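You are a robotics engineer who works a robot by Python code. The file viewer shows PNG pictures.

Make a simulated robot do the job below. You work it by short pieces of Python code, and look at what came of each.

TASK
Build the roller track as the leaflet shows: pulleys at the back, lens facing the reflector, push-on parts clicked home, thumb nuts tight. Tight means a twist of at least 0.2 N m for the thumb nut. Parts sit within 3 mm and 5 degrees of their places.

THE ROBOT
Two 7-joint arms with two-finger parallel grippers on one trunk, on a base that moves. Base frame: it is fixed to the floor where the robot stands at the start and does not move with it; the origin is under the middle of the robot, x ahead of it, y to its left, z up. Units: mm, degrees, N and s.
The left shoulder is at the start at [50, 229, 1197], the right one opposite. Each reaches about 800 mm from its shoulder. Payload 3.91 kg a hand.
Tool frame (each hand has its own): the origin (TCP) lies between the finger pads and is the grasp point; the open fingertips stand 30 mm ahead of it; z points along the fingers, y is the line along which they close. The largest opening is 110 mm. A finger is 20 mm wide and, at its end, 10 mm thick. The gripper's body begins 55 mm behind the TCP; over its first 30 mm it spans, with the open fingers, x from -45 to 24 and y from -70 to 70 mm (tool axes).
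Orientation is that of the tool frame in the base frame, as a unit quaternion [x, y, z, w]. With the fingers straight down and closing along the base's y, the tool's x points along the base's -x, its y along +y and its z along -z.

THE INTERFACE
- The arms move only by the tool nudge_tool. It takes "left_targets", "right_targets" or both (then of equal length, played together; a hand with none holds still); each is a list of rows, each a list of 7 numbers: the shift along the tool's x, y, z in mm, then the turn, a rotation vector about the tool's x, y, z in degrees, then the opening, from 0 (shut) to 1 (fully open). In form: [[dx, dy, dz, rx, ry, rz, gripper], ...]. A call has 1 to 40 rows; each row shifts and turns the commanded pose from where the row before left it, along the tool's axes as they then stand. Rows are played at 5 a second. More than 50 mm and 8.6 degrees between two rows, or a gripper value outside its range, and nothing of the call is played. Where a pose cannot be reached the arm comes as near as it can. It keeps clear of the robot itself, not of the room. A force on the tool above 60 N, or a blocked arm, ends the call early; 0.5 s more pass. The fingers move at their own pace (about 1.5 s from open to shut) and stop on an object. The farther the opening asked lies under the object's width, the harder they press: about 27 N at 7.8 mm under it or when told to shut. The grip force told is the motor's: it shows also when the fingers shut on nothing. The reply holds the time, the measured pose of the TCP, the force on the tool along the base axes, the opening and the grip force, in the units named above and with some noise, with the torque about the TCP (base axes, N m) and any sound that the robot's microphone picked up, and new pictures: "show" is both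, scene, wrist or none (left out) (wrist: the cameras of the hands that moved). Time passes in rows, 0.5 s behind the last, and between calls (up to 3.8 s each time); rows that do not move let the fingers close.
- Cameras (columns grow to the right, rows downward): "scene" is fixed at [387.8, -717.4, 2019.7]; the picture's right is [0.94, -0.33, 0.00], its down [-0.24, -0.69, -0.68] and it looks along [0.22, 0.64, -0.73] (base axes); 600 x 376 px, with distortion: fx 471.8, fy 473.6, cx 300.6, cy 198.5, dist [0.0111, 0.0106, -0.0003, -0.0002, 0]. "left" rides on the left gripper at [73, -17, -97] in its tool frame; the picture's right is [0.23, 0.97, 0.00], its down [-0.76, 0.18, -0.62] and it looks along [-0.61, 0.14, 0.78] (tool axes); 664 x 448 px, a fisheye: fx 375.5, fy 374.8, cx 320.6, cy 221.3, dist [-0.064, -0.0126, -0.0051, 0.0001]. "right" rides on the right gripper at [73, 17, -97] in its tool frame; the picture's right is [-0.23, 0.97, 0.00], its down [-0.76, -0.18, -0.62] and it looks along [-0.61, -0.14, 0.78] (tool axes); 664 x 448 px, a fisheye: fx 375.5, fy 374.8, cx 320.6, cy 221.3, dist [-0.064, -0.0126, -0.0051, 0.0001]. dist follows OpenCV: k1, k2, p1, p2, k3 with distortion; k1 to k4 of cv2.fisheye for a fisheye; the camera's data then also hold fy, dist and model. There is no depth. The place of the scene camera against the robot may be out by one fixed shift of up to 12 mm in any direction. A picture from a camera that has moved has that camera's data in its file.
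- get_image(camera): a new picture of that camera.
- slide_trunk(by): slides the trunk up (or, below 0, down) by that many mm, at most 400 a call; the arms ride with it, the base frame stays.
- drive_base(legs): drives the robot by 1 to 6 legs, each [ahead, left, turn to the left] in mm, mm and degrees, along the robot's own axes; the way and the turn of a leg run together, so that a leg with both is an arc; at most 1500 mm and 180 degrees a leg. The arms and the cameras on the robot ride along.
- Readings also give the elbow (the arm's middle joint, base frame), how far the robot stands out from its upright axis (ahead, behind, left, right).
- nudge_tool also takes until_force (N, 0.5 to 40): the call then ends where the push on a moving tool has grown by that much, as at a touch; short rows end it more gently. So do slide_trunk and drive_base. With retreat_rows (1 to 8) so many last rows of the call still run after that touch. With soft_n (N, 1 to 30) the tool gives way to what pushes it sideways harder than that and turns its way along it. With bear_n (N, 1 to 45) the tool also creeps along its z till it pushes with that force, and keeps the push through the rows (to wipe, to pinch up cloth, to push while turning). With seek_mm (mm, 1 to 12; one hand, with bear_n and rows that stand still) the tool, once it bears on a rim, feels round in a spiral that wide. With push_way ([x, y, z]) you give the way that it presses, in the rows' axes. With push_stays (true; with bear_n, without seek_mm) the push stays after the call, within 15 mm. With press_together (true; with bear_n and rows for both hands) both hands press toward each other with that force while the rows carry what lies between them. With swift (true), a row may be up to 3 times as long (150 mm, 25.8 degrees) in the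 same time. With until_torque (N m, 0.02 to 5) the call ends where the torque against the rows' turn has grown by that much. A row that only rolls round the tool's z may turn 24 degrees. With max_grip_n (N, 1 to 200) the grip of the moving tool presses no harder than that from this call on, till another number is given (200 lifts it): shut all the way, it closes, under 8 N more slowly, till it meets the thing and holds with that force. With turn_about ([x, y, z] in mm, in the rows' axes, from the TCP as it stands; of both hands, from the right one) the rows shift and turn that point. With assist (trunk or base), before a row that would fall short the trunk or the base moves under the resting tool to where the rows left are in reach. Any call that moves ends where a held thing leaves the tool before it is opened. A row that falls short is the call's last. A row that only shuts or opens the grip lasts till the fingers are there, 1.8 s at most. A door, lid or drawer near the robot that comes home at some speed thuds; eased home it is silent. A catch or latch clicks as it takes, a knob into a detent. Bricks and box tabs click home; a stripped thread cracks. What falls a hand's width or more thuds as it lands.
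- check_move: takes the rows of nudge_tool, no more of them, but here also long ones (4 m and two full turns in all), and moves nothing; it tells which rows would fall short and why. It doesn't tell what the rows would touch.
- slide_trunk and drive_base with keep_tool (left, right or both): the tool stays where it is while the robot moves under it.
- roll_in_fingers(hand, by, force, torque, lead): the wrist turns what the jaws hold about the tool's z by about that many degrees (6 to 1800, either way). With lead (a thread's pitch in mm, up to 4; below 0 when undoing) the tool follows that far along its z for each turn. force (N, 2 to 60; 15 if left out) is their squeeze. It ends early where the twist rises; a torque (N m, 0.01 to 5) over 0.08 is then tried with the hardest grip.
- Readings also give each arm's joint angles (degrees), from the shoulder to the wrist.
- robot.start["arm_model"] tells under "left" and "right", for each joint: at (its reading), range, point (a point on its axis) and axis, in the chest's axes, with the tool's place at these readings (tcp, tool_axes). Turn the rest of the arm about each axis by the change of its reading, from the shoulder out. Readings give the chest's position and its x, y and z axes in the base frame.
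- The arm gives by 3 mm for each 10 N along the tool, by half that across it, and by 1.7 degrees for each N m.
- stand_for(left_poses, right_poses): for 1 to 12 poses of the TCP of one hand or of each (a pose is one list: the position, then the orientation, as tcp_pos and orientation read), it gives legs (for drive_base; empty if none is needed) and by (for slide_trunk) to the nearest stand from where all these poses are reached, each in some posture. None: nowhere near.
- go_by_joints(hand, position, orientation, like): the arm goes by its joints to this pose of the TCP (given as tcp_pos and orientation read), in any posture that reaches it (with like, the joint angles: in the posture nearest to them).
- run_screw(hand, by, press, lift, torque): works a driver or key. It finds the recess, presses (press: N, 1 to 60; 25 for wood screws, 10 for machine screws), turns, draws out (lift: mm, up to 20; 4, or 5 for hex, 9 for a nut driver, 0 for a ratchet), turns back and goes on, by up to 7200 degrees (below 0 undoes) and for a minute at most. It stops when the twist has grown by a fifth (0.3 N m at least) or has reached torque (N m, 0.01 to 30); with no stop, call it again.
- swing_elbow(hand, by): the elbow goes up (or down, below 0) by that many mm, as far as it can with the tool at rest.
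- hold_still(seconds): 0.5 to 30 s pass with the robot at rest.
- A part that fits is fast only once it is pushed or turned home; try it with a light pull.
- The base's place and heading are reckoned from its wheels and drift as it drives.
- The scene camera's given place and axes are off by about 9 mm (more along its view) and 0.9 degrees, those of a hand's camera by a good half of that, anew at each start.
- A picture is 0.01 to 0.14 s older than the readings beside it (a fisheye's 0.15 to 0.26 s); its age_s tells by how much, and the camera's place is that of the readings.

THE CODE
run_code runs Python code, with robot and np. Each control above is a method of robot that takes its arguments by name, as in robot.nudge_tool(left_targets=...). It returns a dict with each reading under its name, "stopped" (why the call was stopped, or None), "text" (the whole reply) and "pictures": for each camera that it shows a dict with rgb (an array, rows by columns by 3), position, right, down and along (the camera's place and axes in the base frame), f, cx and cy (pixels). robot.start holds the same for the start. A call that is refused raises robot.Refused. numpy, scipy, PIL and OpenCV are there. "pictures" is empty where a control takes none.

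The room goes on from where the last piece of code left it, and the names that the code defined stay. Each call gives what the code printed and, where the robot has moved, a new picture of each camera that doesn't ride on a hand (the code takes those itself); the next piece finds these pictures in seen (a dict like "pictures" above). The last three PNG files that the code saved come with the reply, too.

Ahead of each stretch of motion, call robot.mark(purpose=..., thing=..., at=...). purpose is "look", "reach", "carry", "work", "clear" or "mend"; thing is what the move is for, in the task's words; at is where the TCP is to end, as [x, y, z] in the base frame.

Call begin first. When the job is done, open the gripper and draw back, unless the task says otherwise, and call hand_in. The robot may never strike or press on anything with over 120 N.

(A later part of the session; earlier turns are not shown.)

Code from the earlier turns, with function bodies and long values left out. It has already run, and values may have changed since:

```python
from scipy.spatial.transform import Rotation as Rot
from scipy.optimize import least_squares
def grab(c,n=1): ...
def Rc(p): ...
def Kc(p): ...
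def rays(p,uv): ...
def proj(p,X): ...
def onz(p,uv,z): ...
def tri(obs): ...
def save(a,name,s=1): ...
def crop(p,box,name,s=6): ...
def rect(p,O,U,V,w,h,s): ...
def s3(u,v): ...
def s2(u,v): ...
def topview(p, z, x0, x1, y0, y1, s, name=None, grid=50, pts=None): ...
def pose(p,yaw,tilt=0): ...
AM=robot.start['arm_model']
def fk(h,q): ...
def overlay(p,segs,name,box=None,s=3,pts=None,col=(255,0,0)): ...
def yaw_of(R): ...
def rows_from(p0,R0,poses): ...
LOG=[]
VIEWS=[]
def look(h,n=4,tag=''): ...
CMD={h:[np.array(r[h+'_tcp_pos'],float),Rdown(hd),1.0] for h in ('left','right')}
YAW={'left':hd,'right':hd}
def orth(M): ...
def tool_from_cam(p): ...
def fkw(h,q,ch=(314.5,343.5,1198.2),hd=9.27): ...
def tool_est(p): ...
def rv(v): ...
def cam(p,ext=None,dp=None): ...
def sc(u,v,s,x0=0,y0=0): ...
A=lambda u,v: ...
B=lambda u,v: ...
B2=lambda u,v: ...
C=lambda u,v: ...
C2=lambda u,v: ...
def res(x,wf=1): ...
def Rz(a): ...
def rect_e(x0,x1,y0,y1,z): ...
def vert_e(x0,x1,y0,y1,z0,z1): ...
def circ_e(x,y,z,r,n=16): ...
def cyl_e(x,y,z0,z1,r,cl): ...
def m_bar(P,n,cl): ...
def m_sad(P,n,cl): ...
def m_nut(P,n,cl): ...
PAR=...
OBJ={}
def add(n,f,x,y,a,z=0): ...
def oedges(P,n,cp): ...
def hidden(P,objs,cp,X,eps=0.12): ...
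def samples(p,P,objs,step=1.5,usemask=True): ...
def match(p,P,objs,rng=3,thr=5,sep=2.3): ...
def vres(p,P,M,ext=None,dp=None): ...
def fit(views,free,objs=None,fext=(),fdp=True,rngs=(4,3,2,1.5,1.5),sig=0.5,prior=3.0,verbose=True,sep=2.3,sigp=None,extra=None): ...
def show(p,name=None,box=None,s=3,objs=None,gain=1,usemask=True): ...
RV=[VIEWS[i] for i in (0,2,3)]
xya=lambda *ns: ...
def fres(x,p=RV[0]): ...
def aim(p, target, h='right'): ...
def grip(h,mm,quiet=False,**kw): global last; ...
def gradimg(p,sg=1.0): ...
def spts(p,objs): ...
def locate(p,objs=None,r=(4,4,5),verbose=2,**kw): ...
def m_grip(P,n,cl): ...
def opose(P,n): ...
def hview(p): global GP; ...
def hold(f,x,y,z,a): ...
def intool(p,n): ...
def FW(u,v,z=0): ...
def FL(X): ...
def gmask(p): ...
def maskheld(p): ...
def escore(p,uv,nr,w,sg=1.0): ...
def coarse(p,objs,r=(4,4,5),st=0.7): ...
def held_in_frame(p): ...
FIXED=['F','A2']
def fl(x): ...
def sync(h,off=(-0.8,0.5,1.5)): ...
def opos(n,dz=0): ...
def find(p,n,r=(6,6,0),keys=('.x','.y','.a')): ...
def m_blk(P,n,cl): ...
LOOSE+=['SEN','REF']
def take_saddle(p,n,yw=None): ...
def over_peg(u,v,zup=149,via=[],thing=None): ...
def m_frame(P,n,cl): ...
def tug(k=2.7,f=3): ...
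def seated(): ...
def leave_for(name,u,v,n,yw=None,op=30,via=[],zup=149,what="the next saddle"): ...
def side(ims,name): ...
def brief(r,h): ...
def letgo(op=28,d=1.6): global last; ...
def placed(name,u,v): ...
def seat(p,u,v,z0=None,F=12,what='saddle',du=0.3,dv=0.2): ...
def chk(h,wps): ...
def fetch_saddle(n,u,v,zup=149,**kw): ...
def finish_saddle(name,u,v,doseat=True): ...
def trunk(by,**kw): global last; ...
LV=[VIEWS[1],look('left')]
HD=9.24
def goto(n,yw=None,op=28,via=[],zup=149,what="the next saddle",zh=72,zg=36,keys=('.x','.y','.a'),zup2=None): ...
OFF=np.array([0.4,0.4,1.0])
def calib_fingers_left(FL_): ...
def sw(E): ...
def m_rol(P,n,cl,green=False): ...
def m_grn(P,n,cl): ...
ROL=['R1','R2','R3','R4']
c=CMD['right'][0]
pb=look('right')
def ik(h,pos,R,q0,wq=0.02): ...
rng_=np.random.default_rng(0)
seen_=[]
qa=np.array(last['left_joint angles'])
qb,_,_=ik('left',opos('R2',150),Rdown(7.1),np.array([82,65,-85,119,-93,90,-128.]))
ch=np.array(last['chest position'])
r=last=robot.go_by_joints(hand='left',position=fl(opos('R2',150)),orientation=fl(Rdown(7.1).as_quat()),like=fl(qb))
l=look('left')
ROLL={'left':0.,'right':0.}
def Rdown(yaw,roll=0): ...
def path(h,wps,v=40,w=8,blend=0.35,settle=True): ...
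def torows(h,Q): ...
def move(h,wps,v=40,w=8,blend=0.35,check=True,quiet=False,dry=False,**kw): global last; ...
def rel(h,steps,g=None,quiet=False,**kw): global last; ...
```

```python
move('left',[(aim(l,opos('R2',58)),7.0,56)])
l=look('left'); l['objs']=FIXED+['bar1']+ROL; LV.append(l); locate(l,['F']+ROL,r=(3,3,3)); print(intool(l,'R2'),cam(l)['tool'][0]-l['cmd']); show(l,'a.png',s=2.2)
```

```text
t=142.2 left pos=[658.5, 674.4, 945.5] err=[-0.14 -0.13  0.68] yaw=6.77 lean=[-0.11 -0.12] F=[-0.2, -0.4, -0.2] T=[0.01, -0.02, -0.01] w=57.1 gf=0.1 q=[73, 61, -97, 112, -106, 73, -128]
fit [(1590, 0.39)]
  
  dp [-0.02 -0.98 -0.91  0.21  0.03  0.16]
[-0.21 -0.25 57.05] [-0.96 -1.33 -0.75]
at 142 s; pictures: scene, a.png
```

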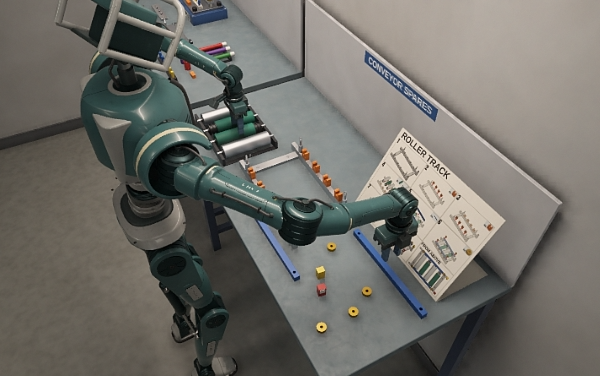

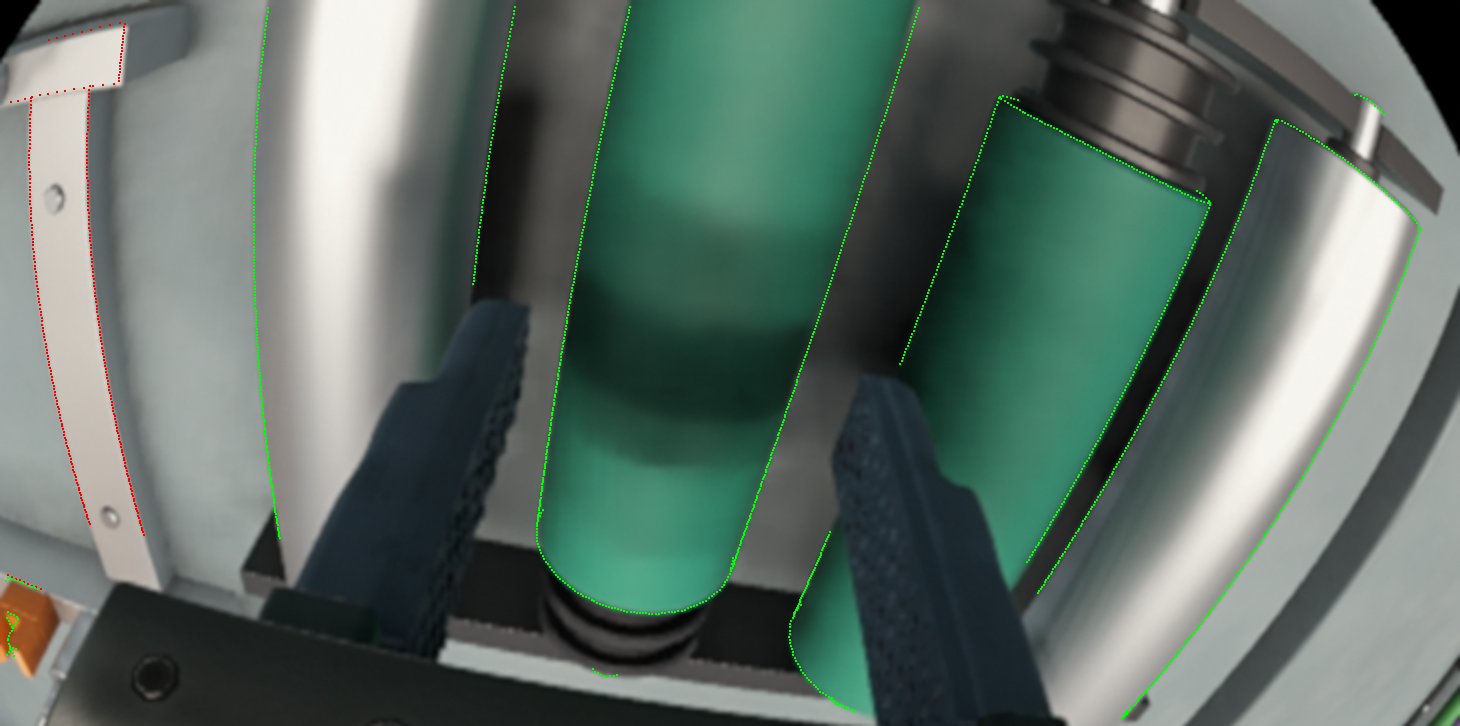

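```python
def take_roller(l,n,yw):
    move('left',[(aim(l,opos(n,18)),yw,CMD['left'][2]*110)],v=22)
    r=grip('left',0); assert 45<r['left_grip_width']<52
    l2=look('left'); l2['objs']=FIXED+['bar1']+ROL; locate(l2,['F']+ROL,r=(3,3,3),verbose=0); t=intool(l2,n); print('in tool',t)
    hold(OBJ[n],*t,round((PAR[n+'.a']-yw)/180)*180.); q=hview(l2); fit([q],['H.x','H.y','H.z','H.a'],objs=['H'],fdp=False,rngs=(4,3,2)); ROL.remove(n)
    return l2,q
l2,q=take_roller(l,'R2',7.1); show(q,'a.png',s=2,objs=['H'])
```

```text
t=143.5 left pos=[658.9, 674.0, 906.4] err=[ 0.19 -0.39  0.62] yaw=7.22 lean=[-0.23 -0.01] F=[0.4, 1.0, -0.2] T=[0.0, -0.01, 0.0] w=57.1 gf=0.0 q=[68, 59, -98, 108, -110, 69, -128]
t=144.5 left pos=[658.9, 674.0, 906.5] err=[ 0.19 -0.39  0.72] yaw=7.22 lean=[-0.23 -0.01] F=[0.3, 0.4, 0.5] T=[0.01, 0.01, 0.01] w=47.8 gf=27.0 q=[68, 59, -98, 108, -110, 69, -128]
in tool [ 1.11 -0.01 17.9 ]
fit [(357, 0.2)]
  H.x=-1.52(1.44) H.y=-0.01(0.05) H.z=18.47(0.24) H.a=-0.18(0.06)
at 145 s; pictures: scene, a.png
```

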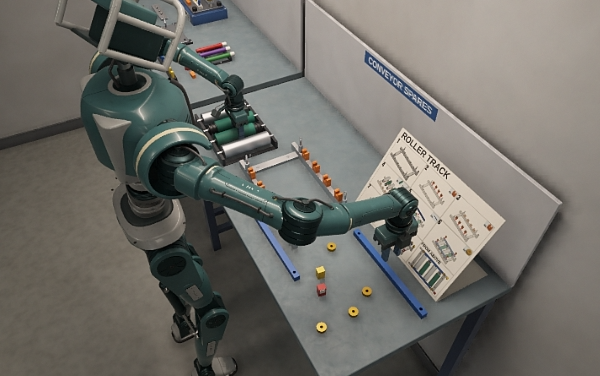

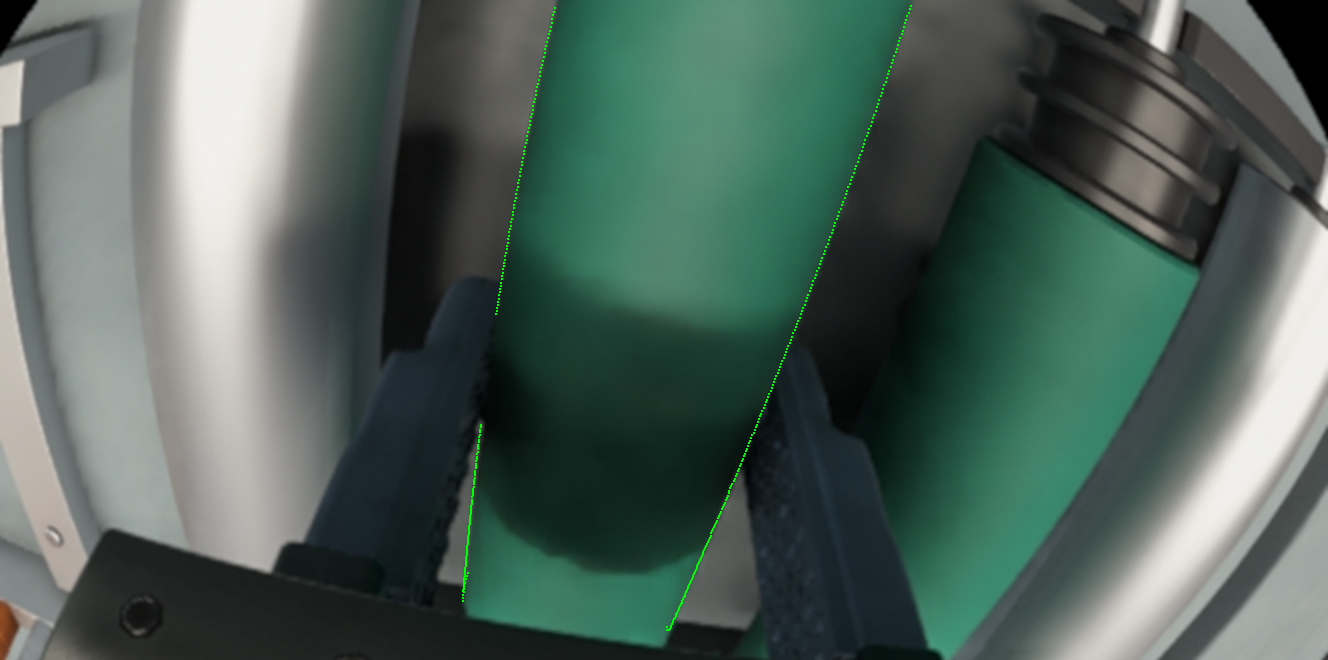

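```python
PAR['H.x']=0.6
def take_roller(l,n,yw):
    t0=intool(l,n)
    move('left',[(aim(l,opos(n,18)),yw,CMD['left'][2]*110)],v=22,quiet=True)
    r=grip('left',0); assert 45<r['left_grip_width']<52
    l2=look('left'); l2['objs']=FIXED+['bar1']+ROL
    hold(OBJ[n],0.3,0,18,round((PAR[n+'.a']-yw)/180)*180.); q=hview(l2); fit([q],['H.y','H.z','H.a'],objs=['H'],fdp=False,rngs=(5,3,2)); ROL.remove(n)
    return l2,q
OFFL=np.array([-0.8,-1.0,-0.3]); ZAX=51.3
def over_saddles(v,yw,ro=0,what='roller',via=[]):
    R=Rdown(yw,ro); h=R.apply([PAR['H.x'],PAR['H.y'],PAR['H.z']]); T=lambda z:FW(0,v,z)-h
    robot.mark(purpose="carry",thing=what+" into its pair of saddles",at=fl(T(ZAX)))
    c=CMD['left'][0]
    r=move('left',[([c[0],c[1],PAR['zt']+148],YAW['left'],0)]+via+[(T(130)-OFFL,yw,0,ro),(T(78)-OFFL,yw,0,ro)],blend=.5,v=36)
    l=look('left'); l['objs']=FIXED+['bar1']; LV.append(l); q=hview(l); fit([q],['H.y','H.z','H.a','H.ry'],objs=['H'],fdp=False,rngs=(5,3,2))
    maskheld(l); locate(l,r=(4,4,4)); print(held_in_frame(l),'offset',cam(l)['tool'][0]-l['cmd']); return l
l=over_saddles(-112.5,7.2,-15,'green roller'); show(l,'a.png',s=2.4)
```

```text
t=148.9 left pos=[772.1, 225.6, 951.8] err=[ 0.72 -0.55 -0.79] yaw=7.05 lean=[  1.8  -14.46] F=[-0.1, 0.0, -3.8] T=[0.01, -0.02, 0.01] w=47.8 gf=27.0 q=[71, -13, -92, 59, -102, 68, -110]
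fit [(366, 0.15)]
  H.y=0.07(0.05) H.z=18.79(0.18) H.a=-0.17(0.06) H.ry=0.01(0.22)
fit [(705, 0.19)]
  
  dp [-1.03 -1.04 -1.12 -0.03 -0.11  0.01]
(array([   0.01, -112.65,   75.67]), array([-14.78,  -0.11,  -0.26])) offset [-0.78 -1.21 -2.28]
at 149 s; pictures: scene, a.png
```

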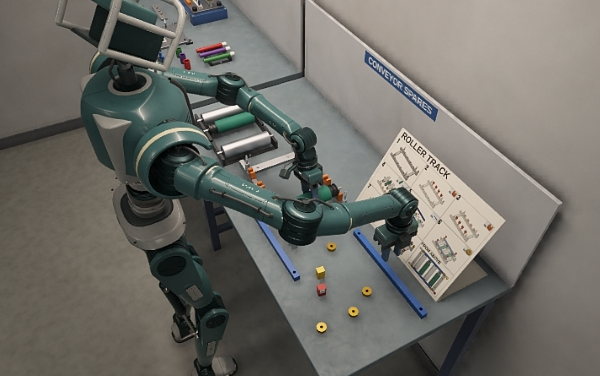

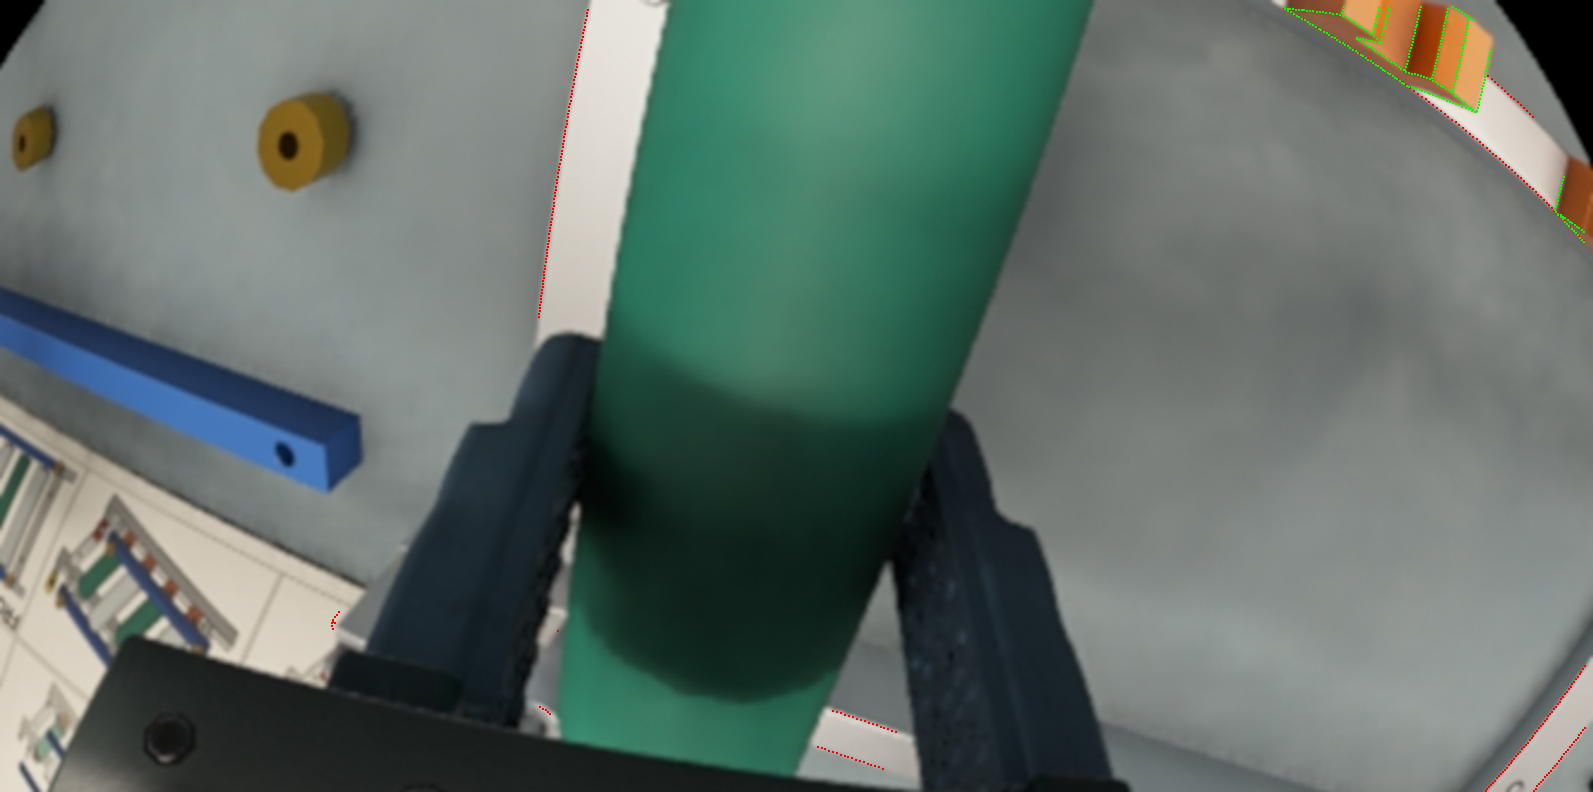

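```python
def lower_roller(l,v):
    e,_=held_in_frame(l); o,R=opose(PAR,'H'); ax=opose(PAR,'F')[1].T@R[:,0]; dy=-np.degrees(np.arctan(ax[1]/ax[0]))
    d=FW(0,v,e[2])-FW(*e); assert np.linalg.norm(d)<5 and abs(dy)<2; hgt=e[2]-ZAX; zs=last['left_tcp_pos'][2]; c0=CMD['left'][0][2]; a=(hgt-15)/2
    r=rel('left',[np.r_[d*.6+[0,0,-a],dy*.6],np.r_[d*.4+[0,0,-a],dy*.4]]+[(0,0,-4)]*3+[(0,0,-2.5)]*4,until_force=6)
    sunk=zs-r['left_tcp_pos'][2]; print('sunk %.1f of %.1f'%(sunk,hgt)); CMD['left'][0][2]=r['left_tcp_pos'][2]-0.6
    return abs(sunk-hgt)<2.5
print(lower_roller(l,-112.5))
l=look('left'); l['objs']=FIXED+['bar1','bar2']; q=hview(l); fit([q],['H.y','H.z','H.a','H.ry'],objs=['H'],fdp=False,rngs=(5,3,2)); maskheld(l); locate(l,r=(4,4,4)); print(held_in_frame(l))
```

```text
t=151.3 left pos=[770.9, 226.1, 927.5] err=[-0.45 -0.19  6.29] yaw=7.38 lean=[  1.74 -14.57] F=[-1.4, -0.5, -2.0] T=[0.01, 0.02, -0.03] w=47.8 gf=26.2 q=[68, -14, -94, 56, -103, 66, -111]  STOP stopped in row 9 (left hand): the force on the tool changed by as much as w
sunk 24.3 of 24.4
True
fit [(371, 0.16)]
  H.y=0.08(0.05) H.z=18.79(0.20) H.a=-0.15(0.06) H.ry=0.04(0.26)
fit [(873, 0.19)]
  
  dp [ 0.1  -1.63 -2.08 -0.   -0.05  0.01]
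(array([  -0.35, -112.63,   50.69]), array([-14.84,   0.09,   0.1 ]))
at 151 s; pictures: scene
```

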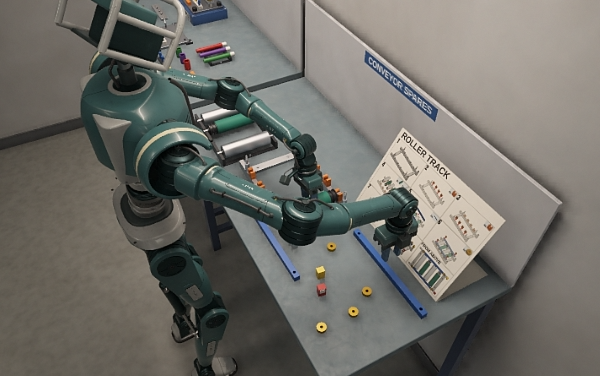

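```python
def release_roller(name,v):
    add(name,OBJ['H'],*FW(0,v)[:2],PAR['F.a'],ZAX); FIXED.append(name)
    robot.mark(purpose="clear",thing="let go of the roller",at=fl(FW(0,v,140)))
    grip('left',56); CMD['left'][0][2]=last['left_tcp_pos'][2]-0.6
def to_roller(n,yw,what,via=[]):
    robot.mark(purpose="reach",thing=what,at=fl(opos(n,18)))
    c=CMD['left'][0]+CMD['left'][1].apply([0,0,-75])
    move('left',[(c,YAW['left'],56,ROLL['left'])]+via+[(opos(n,105)-OFFL,yw,56),(opos(n,60)-OFFL,yw,56)],blend=.45)
    l=look('left'); l['objs']=FIXED+['bar1']+ROL; LV.append(l); locate(l,['F']+ROL,r=(4,4,3)); print(intool(l,n),cam(l)['tool'][0]-l['cmd']); return l
release_roller('G4',-112.5)
l=to_roller('R1',7.1,"a steel roller"); show(l,'a.png',s=2)
```

```text
t=151.8 left pos=[771.1, 226.1, 927.7] err=[-0.25 -0.19  0.8 ] yaw=7.38 lean=[  1.74 -14.57] F=[-0.5, 0.9, -0.4] T=[0.04, -0.02, 0.01] w=55.8 gf=0.0 q=[68, -14, -94, 56, -103, 66, -111]
t=155.3 left pos=[666.7, 603.0, 945.2] err=[-1.08 -1.23 -1.09] yaw=7.11 lean=[-0.23 -0.01] F=[0.3, 1.0, 0.9] T=[0.03, 0.01, -0.01] w=55.8 gf=0.2 q=[74, 50, -99, 113, -108, 75, -116]
fit [(1267, 0.19)]
  
  dp [ 0.07  0.43 -0.64  0.08 -0.07  0.01]
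[-0.57 -0.48 58.12] [-1.37 -0.66 -2.18]
at 155 s; pictures: scene, a.png
```

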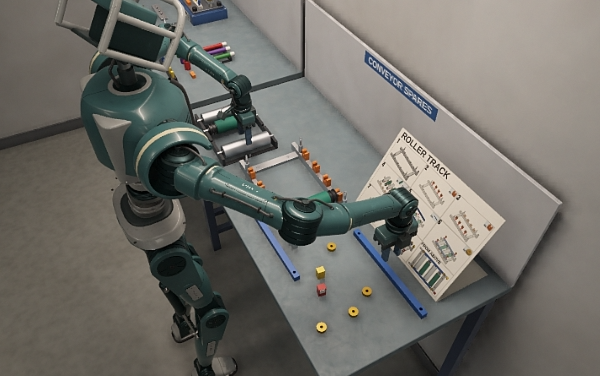

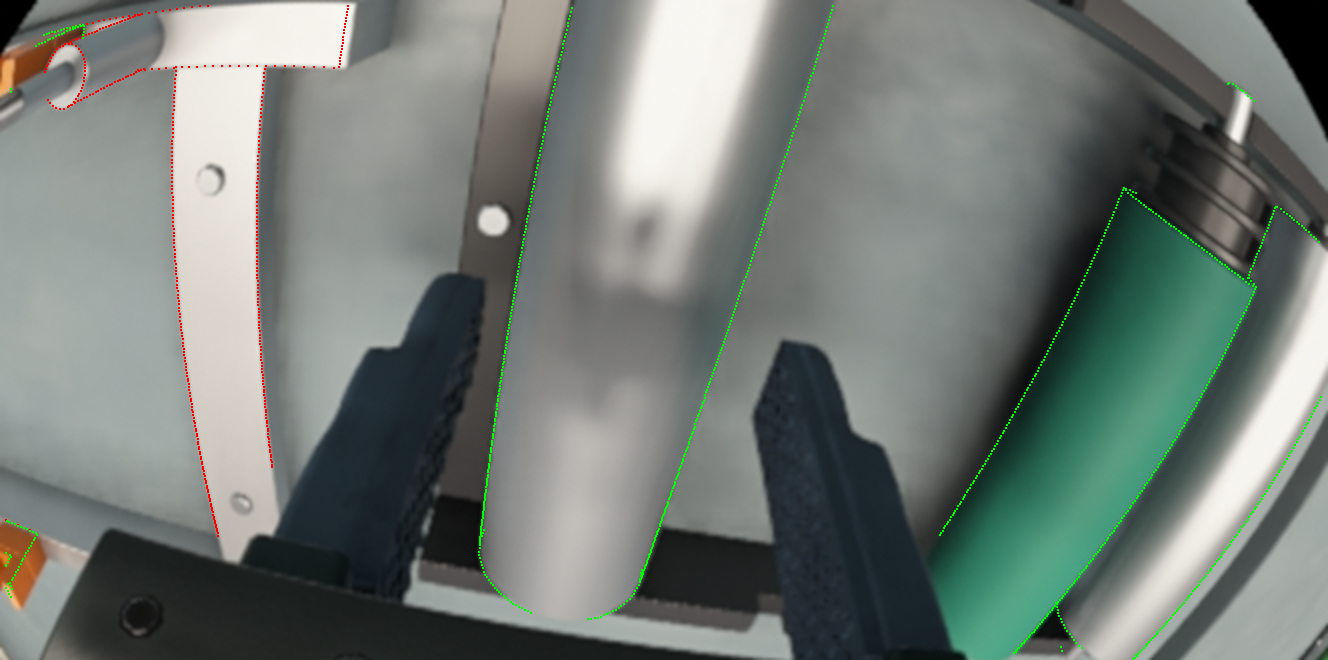

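```python
l2,q=take_roller(l,'R1',7.1)
l=over_saddles(-37.5,7.2,0,'steel roller'); side([show(l,None,s=1.4),show(hview(l),None,s=1.4,objs=['H'])],'a.png')
```

```text
t=157.6 left pos=[668.5, 603.8, 907.5] err=[ 0.15 -0.09  1.33] yaw=7.11 lean=[-0.23 -0.01] F=[0.2, -0.8, 0.0] T=[0.02, 0.0, 0.01] w=47.9 gf=26.8 q=[70, 48, -101, 109, -112, 71, -117]
fit [(359, 0.24)]
  H.y=-0.05(0.06) H.z=18.76(0.27) H.a=0.03(0.08)
t=161.3 left pos=[763.1, 294.9, 954.0] err=[ 0.72 -0.93  0.5 ] yaw=7.11 lean=[-0.23 -0.01] F=[0.4, 0.1, -4.4] T=[-0.01, -0.02, 0.0] w=47.9 gf=26.9 q=[75, -9, -96, 65, -102, 80, -106]
fit [(334, 0.24)]
  H.y=0.12(0.09) H.z=19.02(0.34) H.a=-0.03(0.11) H.ry=-0.27(0.48)
fit [(1266, 0.26)]
  
  dp [-0.48 -0.67 -2.7   0.12 -0.11  0.03]
(array([  0.98, -37.58,  75.67]), array([ 0.09, -0.22, -0.02])) offset [ 0.23 -1.15 -2.38]
at 161 s; pictures: scene, a.png
```

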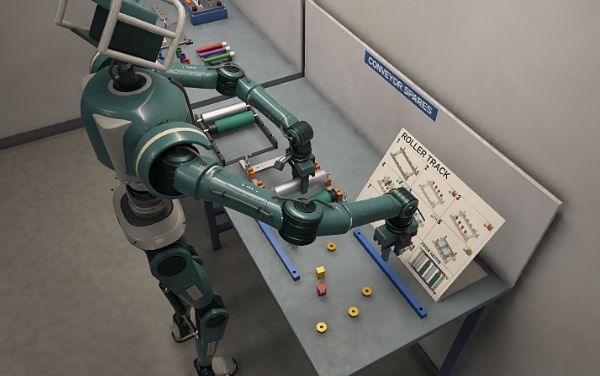

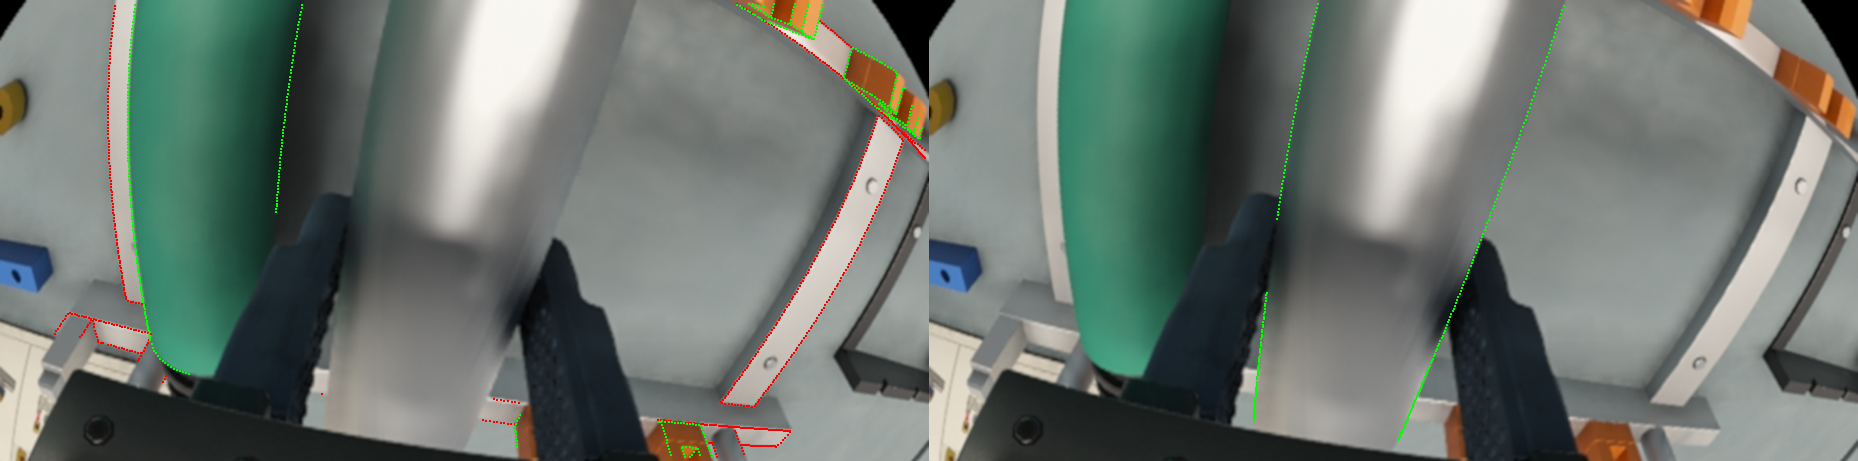

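```python
assert lower_roller(l,-37.5)
release_roller('G3',-37.5)
l=to_roller('R3',7.1,"the green roller with its pulley at the front"); show(l,'a.png',s=2)
```

```text
t=163.7 left pos=[760.1, 295.9, 928.1] err=[-1.29  0.12  5.96] yaw=7.11 lean=[-0.23 -0.01] F=[1.5, 0.4, -2.0] T=[-0.01, 0.01, 0.0] w=47.9 gf=27.1 q=[73, -9, -98, 63, -103, 78, -107]  STOP stopped in row 9 (left hand): the force on the tool changed by as much as w
sunk 25.9 of 24.4
t=164.2 left pos=[760.2, 295.8, 928.2] err=[-1.19  0.02  0.7 ] yaw=7.11 lean=[-0.23 -0.01] F=[-0.2, 0.3, 0.1] T=[-0.01, -0.02, 0.0] w=55.8 gf=0.0 q=[73, -9, -98, 63, -103, 78, -107]
t=168.1 left pos=[649.3, 747.9, 947.6] err=[-1.13  1.74  1.31] yaw=7.11 lean=[-0.23 -0.01] F=[0.2, -0.7, -0.5] T=[0.01, 0.01, 0.0] w=55.8 gf=0.1 q=[74, 70, -97, 108, -103, 70, -141]
fit [(897, 0.38)]
  
  dp [ 0.05 -1.13 -0.84  0.1   0.25  0.14]
[-1.24 -0.79 60.89] [-1.68 -0.48  0.6 ]
at 168 s; pictures: scene, a.png
```

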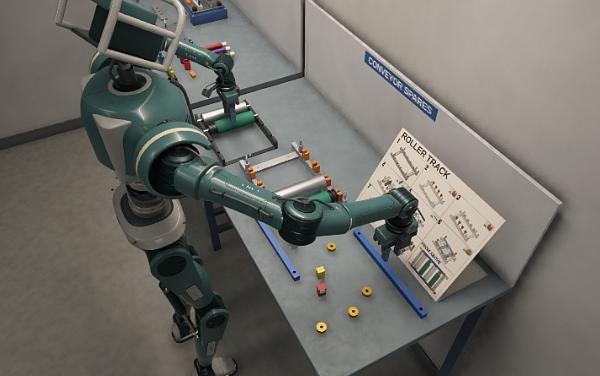

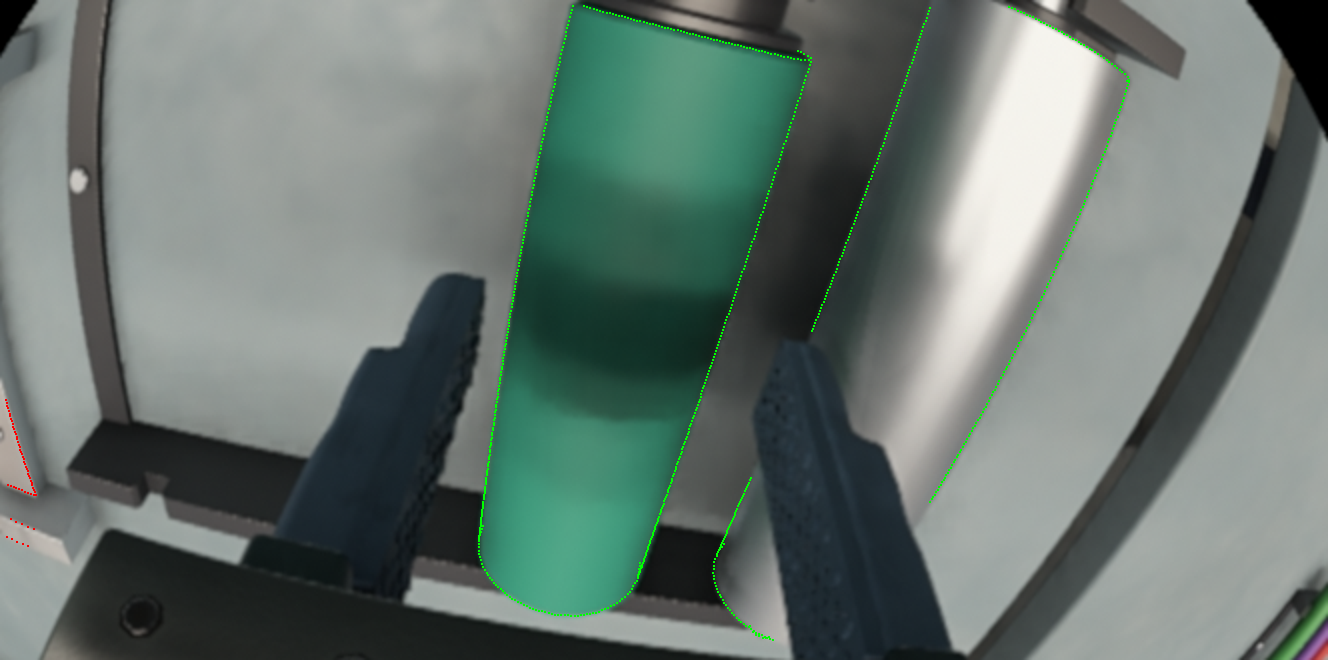

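```python
def over_saddles(v,yw,ro=0,what='roller',via=[],zup=148):
    R=Rdown(yw,ro); h=R.apply([PAR['H.x'],PAR['H.y'],PAR['H.z']]); T=lambda z:FW(0,v,z)-h
    robot.mark(purpose="carry",thing=what+" into its pair of saddles",at=fl(T(ZAX)))
    c=CMD['left'][0]
    r=move('left',[([c[0],c[1],PAR['zt']+zup],YAW['left'],0)]+via+[(T(zup-18)-OFFL,yw,0,ro),(T(79)-OFFL,yw,0,ro)],blend=.45,v=36,w=8.3)
    l=look('left'); l['objs']=FIXED+['bar1']; LV.append(l); q=hview(l); fit([q],['H.y','H.z','H.a','H.ry'],objs=['H'],fdp=False,rngs=(5,3,2))
    maskheld(l); locate(l,r=(4,4,4)); print(held_in_frame(l),'offset',cam(l)['tool'][0]-l['cmd']); return l
l2,q=take_roller(l,'R3',7.1); fit([q],['H.x'],objs=['H'],fdp=False,rngs=(5,3,2)); 
if abs(PAR['H.x'])>2.5: PAR['H.x']=0.3
l=over_saddles(37.5,187.2,0,'green roller, turned pulley to the back,',zup=165); side([show(l,None,s=1.4),show(hview(l),None,s=1.4,objs=['H'])],'a.png')
```

```text
t=170.4 left pos=[648.7, 745.8, 904.5] err=[-2.61  0.16  1.11] yaw=7.11 lean=[-0.23 -0.01] F=[-0.4, 0.1, -0.3] T=[-0.02, 0.0, 0.01] w=47.8 gf=26.7 q=[71, 67, -102, 104, -105, 64, -141]
fit [(256, 0.22)]
  H.y=-0.24(0.07) H.z=19.63(0.12) H.a=179.99(0.06)
fit [(256, 0.22)]
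  H.x=0.30(0.02)
t=176.5 left pos=[752.2, 368.9, 954.7] err=[-0.32 -0.99 -0.68] yaw=-172.89 lean=[0.11 0.12] F=[0.3, -0.8, -3.6] T=[0.02, -0.03, 0.0] w=47.8 gf=26.9 q=[72, 6, -91, 81, -108, 84, 74]
fit [(404, 0.29)]
  H.y=0.06(0.06) H.z=17.11(0.27) H.a=180.09(0.06) H.ry=0.58(0.07)
fit [(1498, 0.36)]
  
  dp [ 1.08 -1.08 -0.86 -0.09 -0.06  0.1 ]
(array([ 0.82, 35.82, 80.85]), array([-0.01,  0.35,  0.06])) offset [ 0.12 -2.28 -0.97]
at 177 s; pictures: scene, a.png
```

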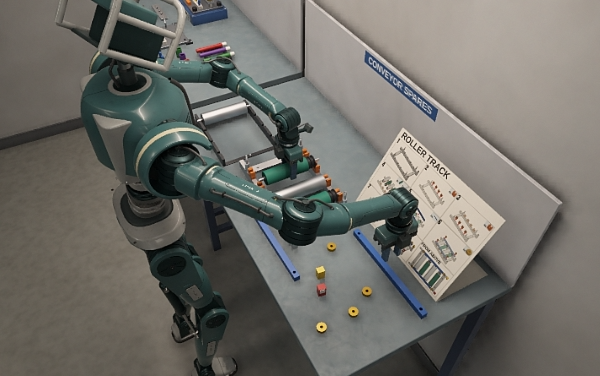

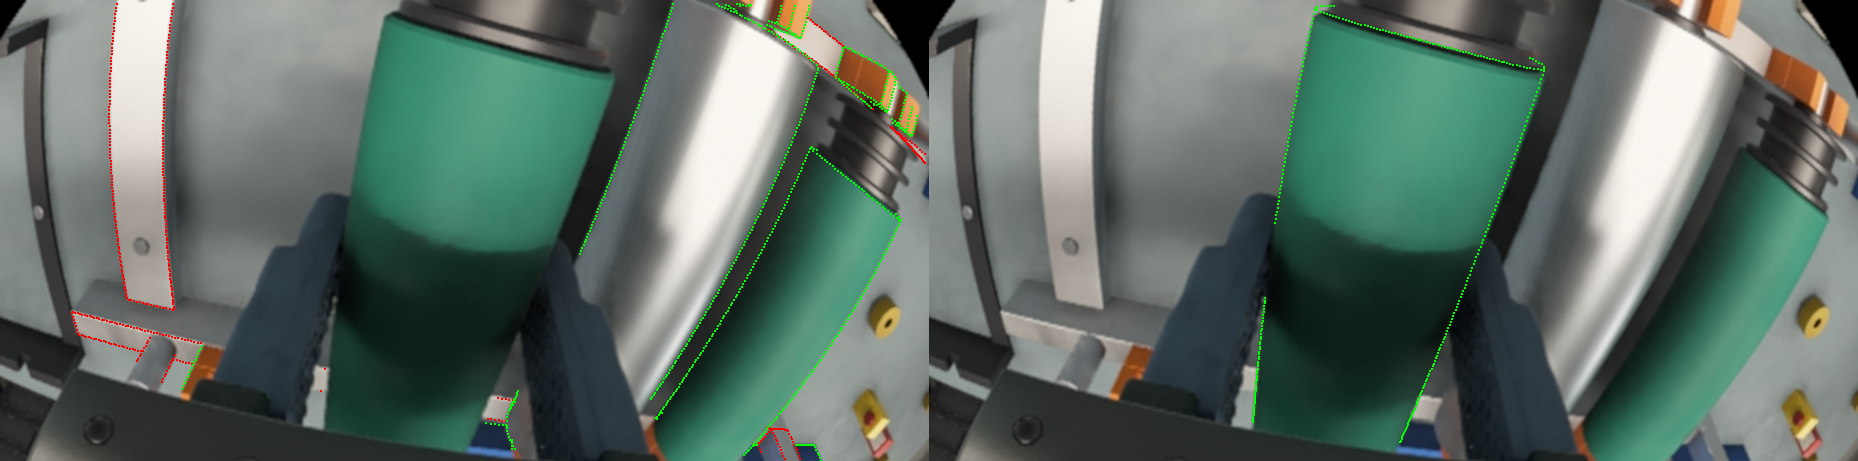

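```python
PAR['H.x']=-1.2; PAR['H.ry']=0; q=hview(l); fit([q],['H.x','H.y','H.z','H.a'],objs=['H'],fdp=False,rngs=(2,2,1.5)); print(held_in_frame(l)); show(q,'b.png',(250,0,460,100),4,objs=['H'])
assert lower_roller(l,37.5)
release_roller('G2',37.5)
l=to_roller('R4',187.1,"the last steel roller"); show(l,'a.png',s=2)
```

```text
fit [(414, 0.15)]
  H.x=-1.49(0.04) H.y=0.08(0.05) H.z=16.38(0.21) H.a=180.07(0.06)
(array([-0.97, 35.79, 81.58]), array([-0.01, -0.23,  0.03]))
t=178.5 left pos=[753.1, 369.3, 935.2] err=[-0.17 -2.41 17.1 ] yaw=-173.12 lean=[0.9  0.28] F=[-1.2, 0.4, -1.6] T=[0.01, -0.27, 0.02] w=47.8 gf=26.7 q=[70, 5, -93, 79, -110, 82, 73]  STOP stopped in row 6 (left hand): the force on the tool changed by as much as w
sunk 19.5 of 30.3
Traceback (most recent call last):
  File "code58", line 3, in <module>
    assert lower_roller(l,37.5)
           ~~~~~~~~~~~~^^^^^^^^
AssertionError
at 178 s; pictures: scene, b.png
```

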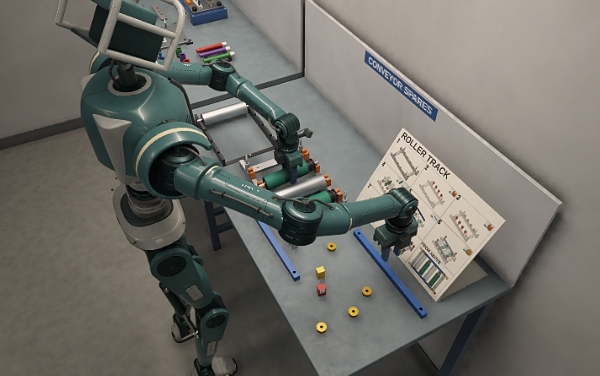

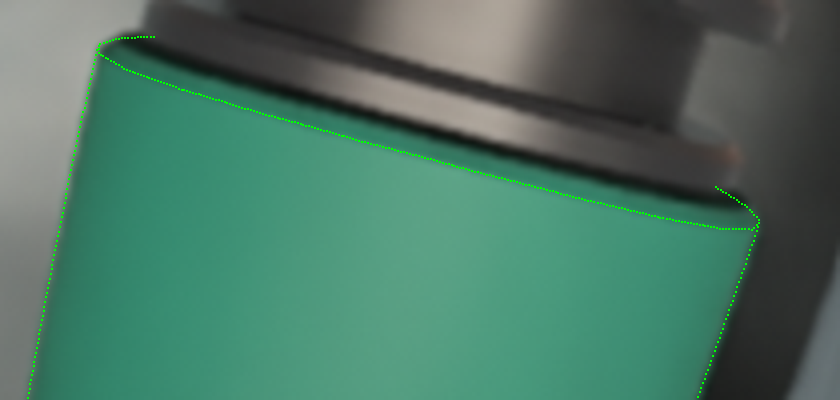

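```python
l=look('left'); l['objs']=FIXED+['bar1']; q=hview(l); fit([q],['H.x','H.y','H.z','H.a','H.ry'],objs=['H'],fdp=False,rngs=(3,2,1.5)); maskheld(l); locate(l,r=(4,4,4),sigp=[1,1,1,.5,.5,.3]); print(held_in_frame(l))
show(l,'a.png',s=2.6)
```

```text
fit [(316, 0.35)]
  H.x=-1.18(0.08) H.y=0.25(0.08) H.z=18.45(0.37) H.a=180.07(0.05) H.ry=-1.93(0.14)
fit [(1220, 0.31)]
  
  dp [ 0.89 -0.15 -3.09 -0.21  0.03  0.12]
(array([ 0.7 , 38.11, 56.4 ]), array([-0.02, -2.82, -0.12]))
at 178 s; pictures: a.png
```

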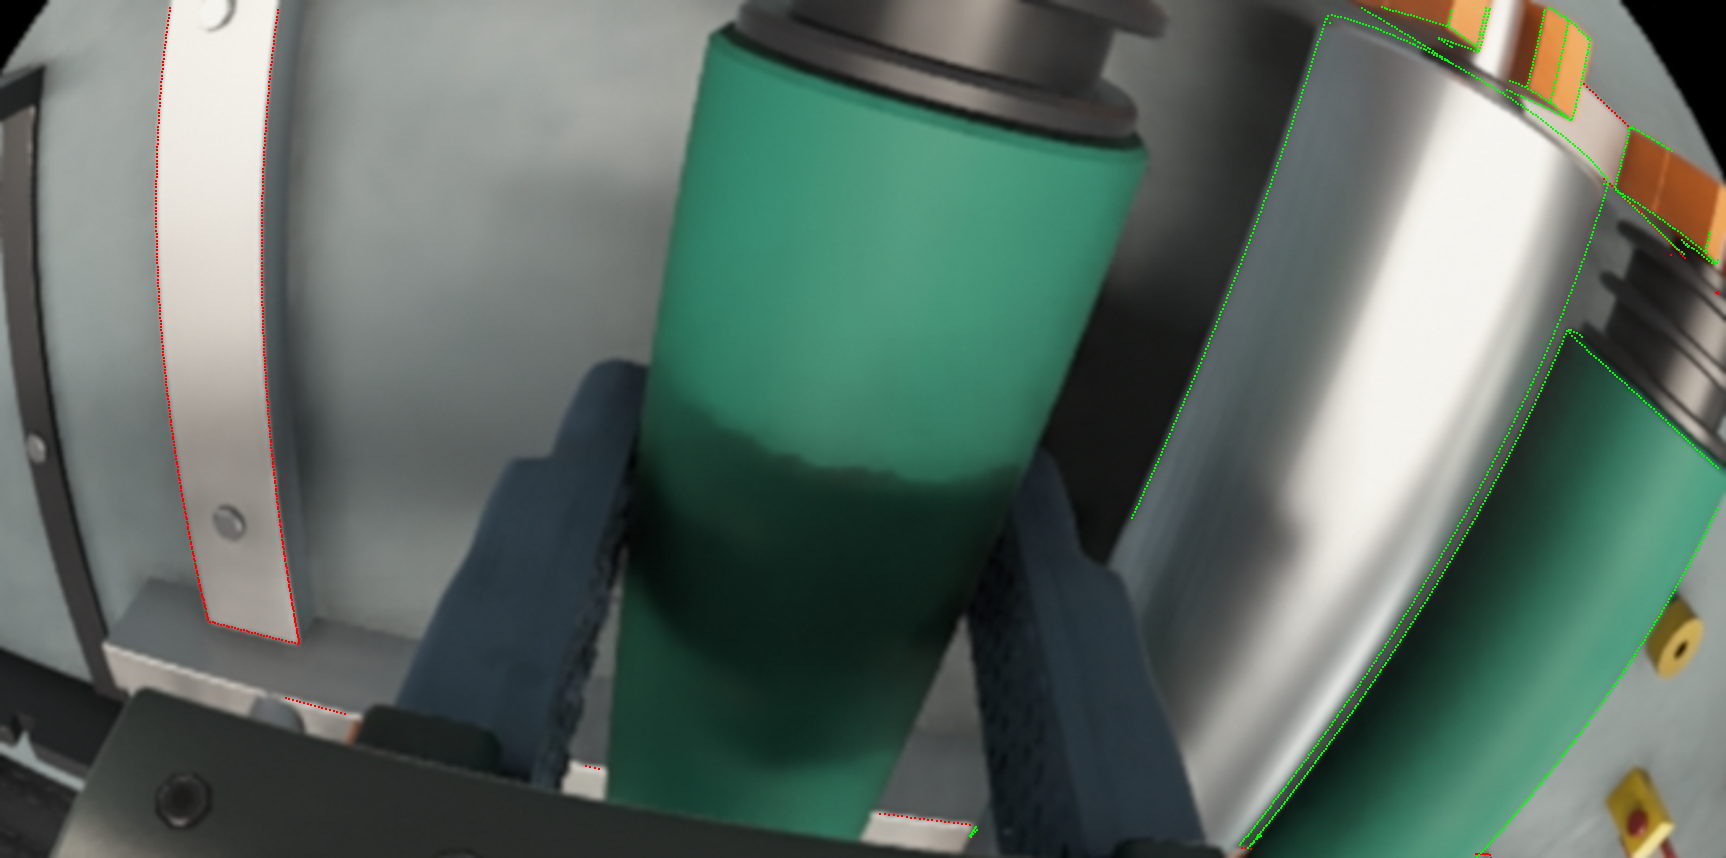

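```python
v1=LV[3]; v2=[v for v in VIEWS if v['hand']=='left' and v['w']<50][0]
ims=[]
for v,n,box in ((v1,'R4',(570,20,660,110)),(v2,'R3',(510,0,640,90))):
    o,R=opose(PAR,n); s=-1 if n=='R4' else 1
    segs=[(o+R@np.array(a),o+R@np.array(b)) for x,r in ((90,8),(96,8),(112,5)) for a,b in sw(circ_e(0,0,s*x,r,16)) if a[2]>=-1 and b[2]>=-1]
    c=cam(v); c['rgb']=c['rgb']*1.5; ims.append(overlay(c,segs,None,box,8))
side(ims,'a.png')
s=grab('scene',10); crop(s,(245,140,345,210),'b.png',10)
```

```text
at 178 s; pictures: a.png, b.png
```

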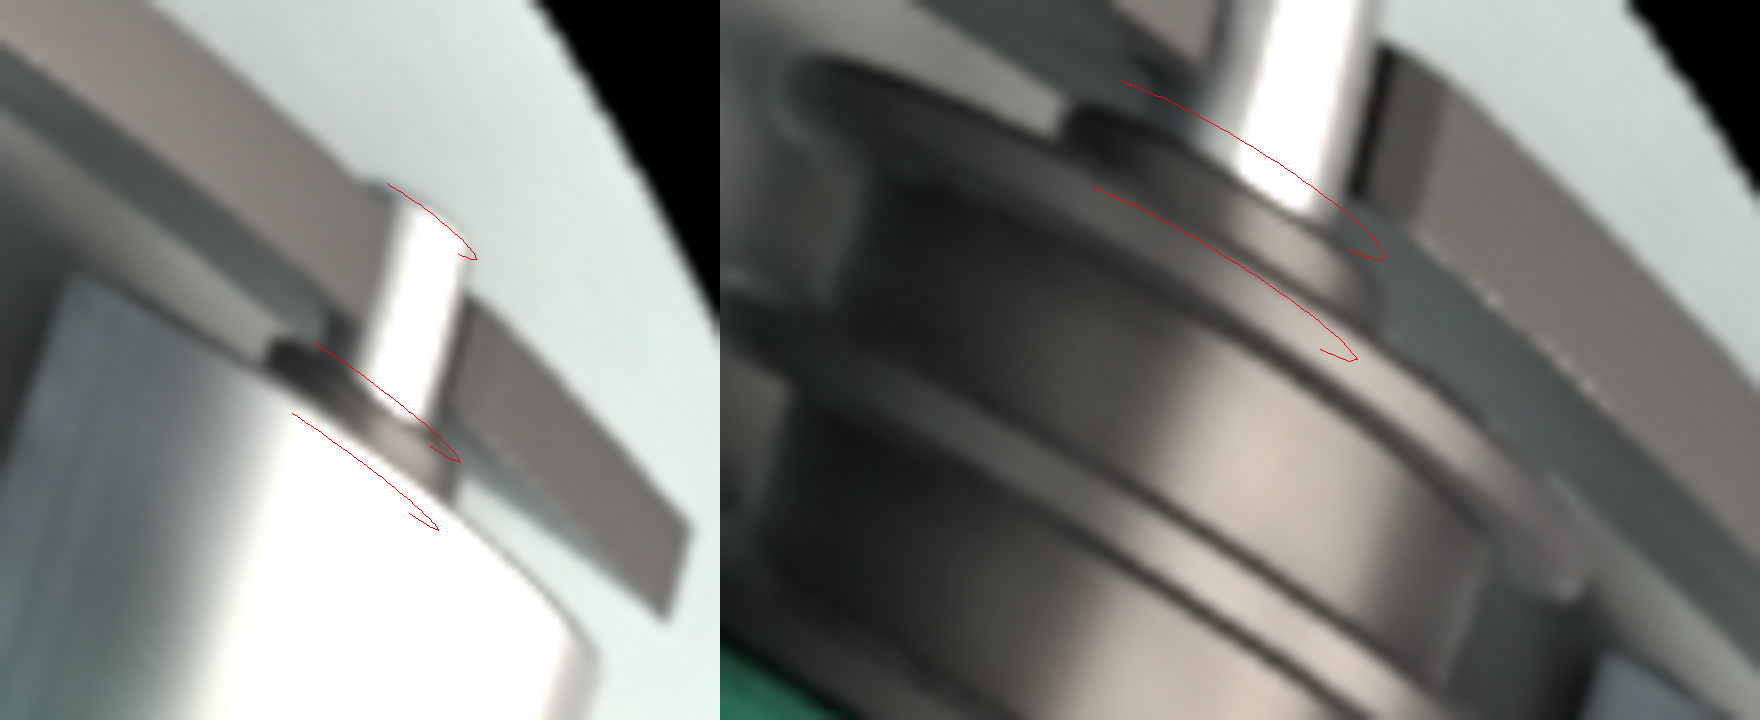

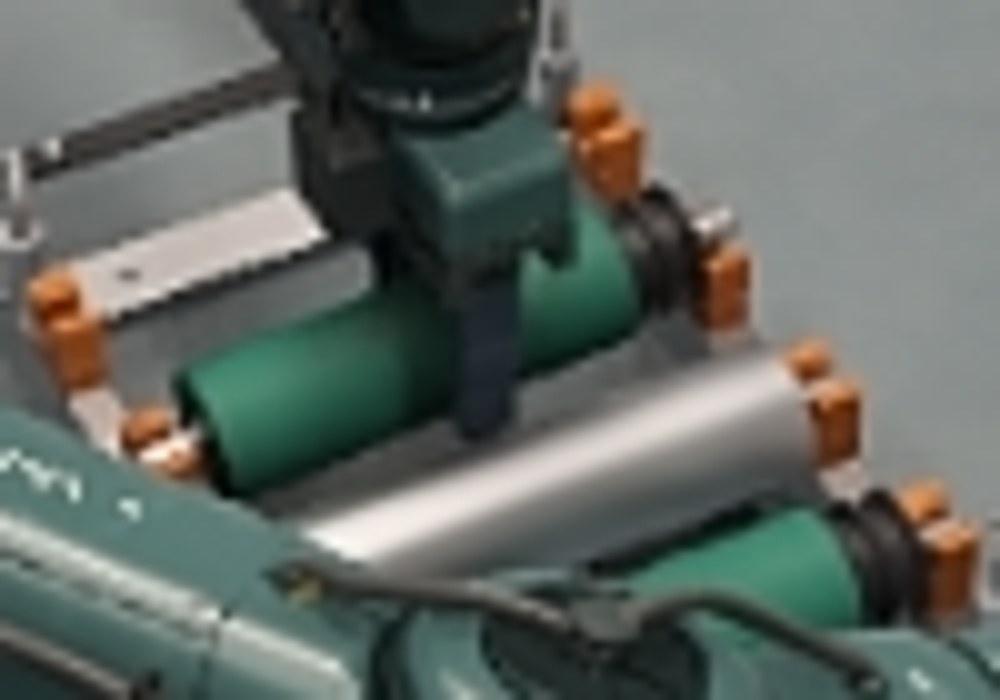

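```python
robot.mark(purpose="mend",thing="slide the green roller's collar off the back saddle and lower it in",at=fl(FW(0,37.5,69)))
U=opose(PAR,'F')[1][:,0]; V=opose(PAR,'F')[1][:,1]
r=rel('left',[-0.6*U+[0,0,3],-1.6*U+[0,0,0.5],(0,0,0)]+[(0,0,-2.5)]*7,until_force=8)
CMD['left'][0][2]=r['left_tcp_pos'][2]-0.6
l=look('left'); l['objs']=FIXED+['bar1']; PAR['H.ry']=0; PAR['H.z']=16.5; q=hview(l); fit([q],['H.x','H.y','H.z','H.a','H.ry'],objs=['H'],fdp=False,rngs=(3,2,1.5)); maskheld(l); locate(l,r=(4,4,4),sigp=[1,1,1,.5,.5,.3]); print(held_in_frame(l))
s=grab('scene',10); crop(s,(245,140,345,210),'b.png',8)
```

```text
t=181.1 left pos=[752.3, 370.9, 926.8] err=[ 1.21 -0.53  6.2 ] yaw=-172.89 lean=[-0.56 -0.15] F=[1.1, 0.0, -0.9] T=[-0.03, 0.01, 0.02] w=47.8 gf=27.3 q=[69, 5, -93, 78, -109, 82, 72]  STOP stopped in row 10 (left hand): the force on the tool changed by as much as 
fit [(348, 0.26)]
  H.x=-1.06(0.07) H.y=0.19(0.08) H.z=17.73(0.32) H.a=179.96(0.06) H.ry=0.39(0.13)
fit [(853, 0.29)]
  
  dp [ 0.43 -0.02 -2.25 -0.24  0.05  0.17]
(array([-1.29, 38.63, 49.61]), array([-0.36,  1.05,  0.07]))
at 181 s; pictures: scene, b.png
```

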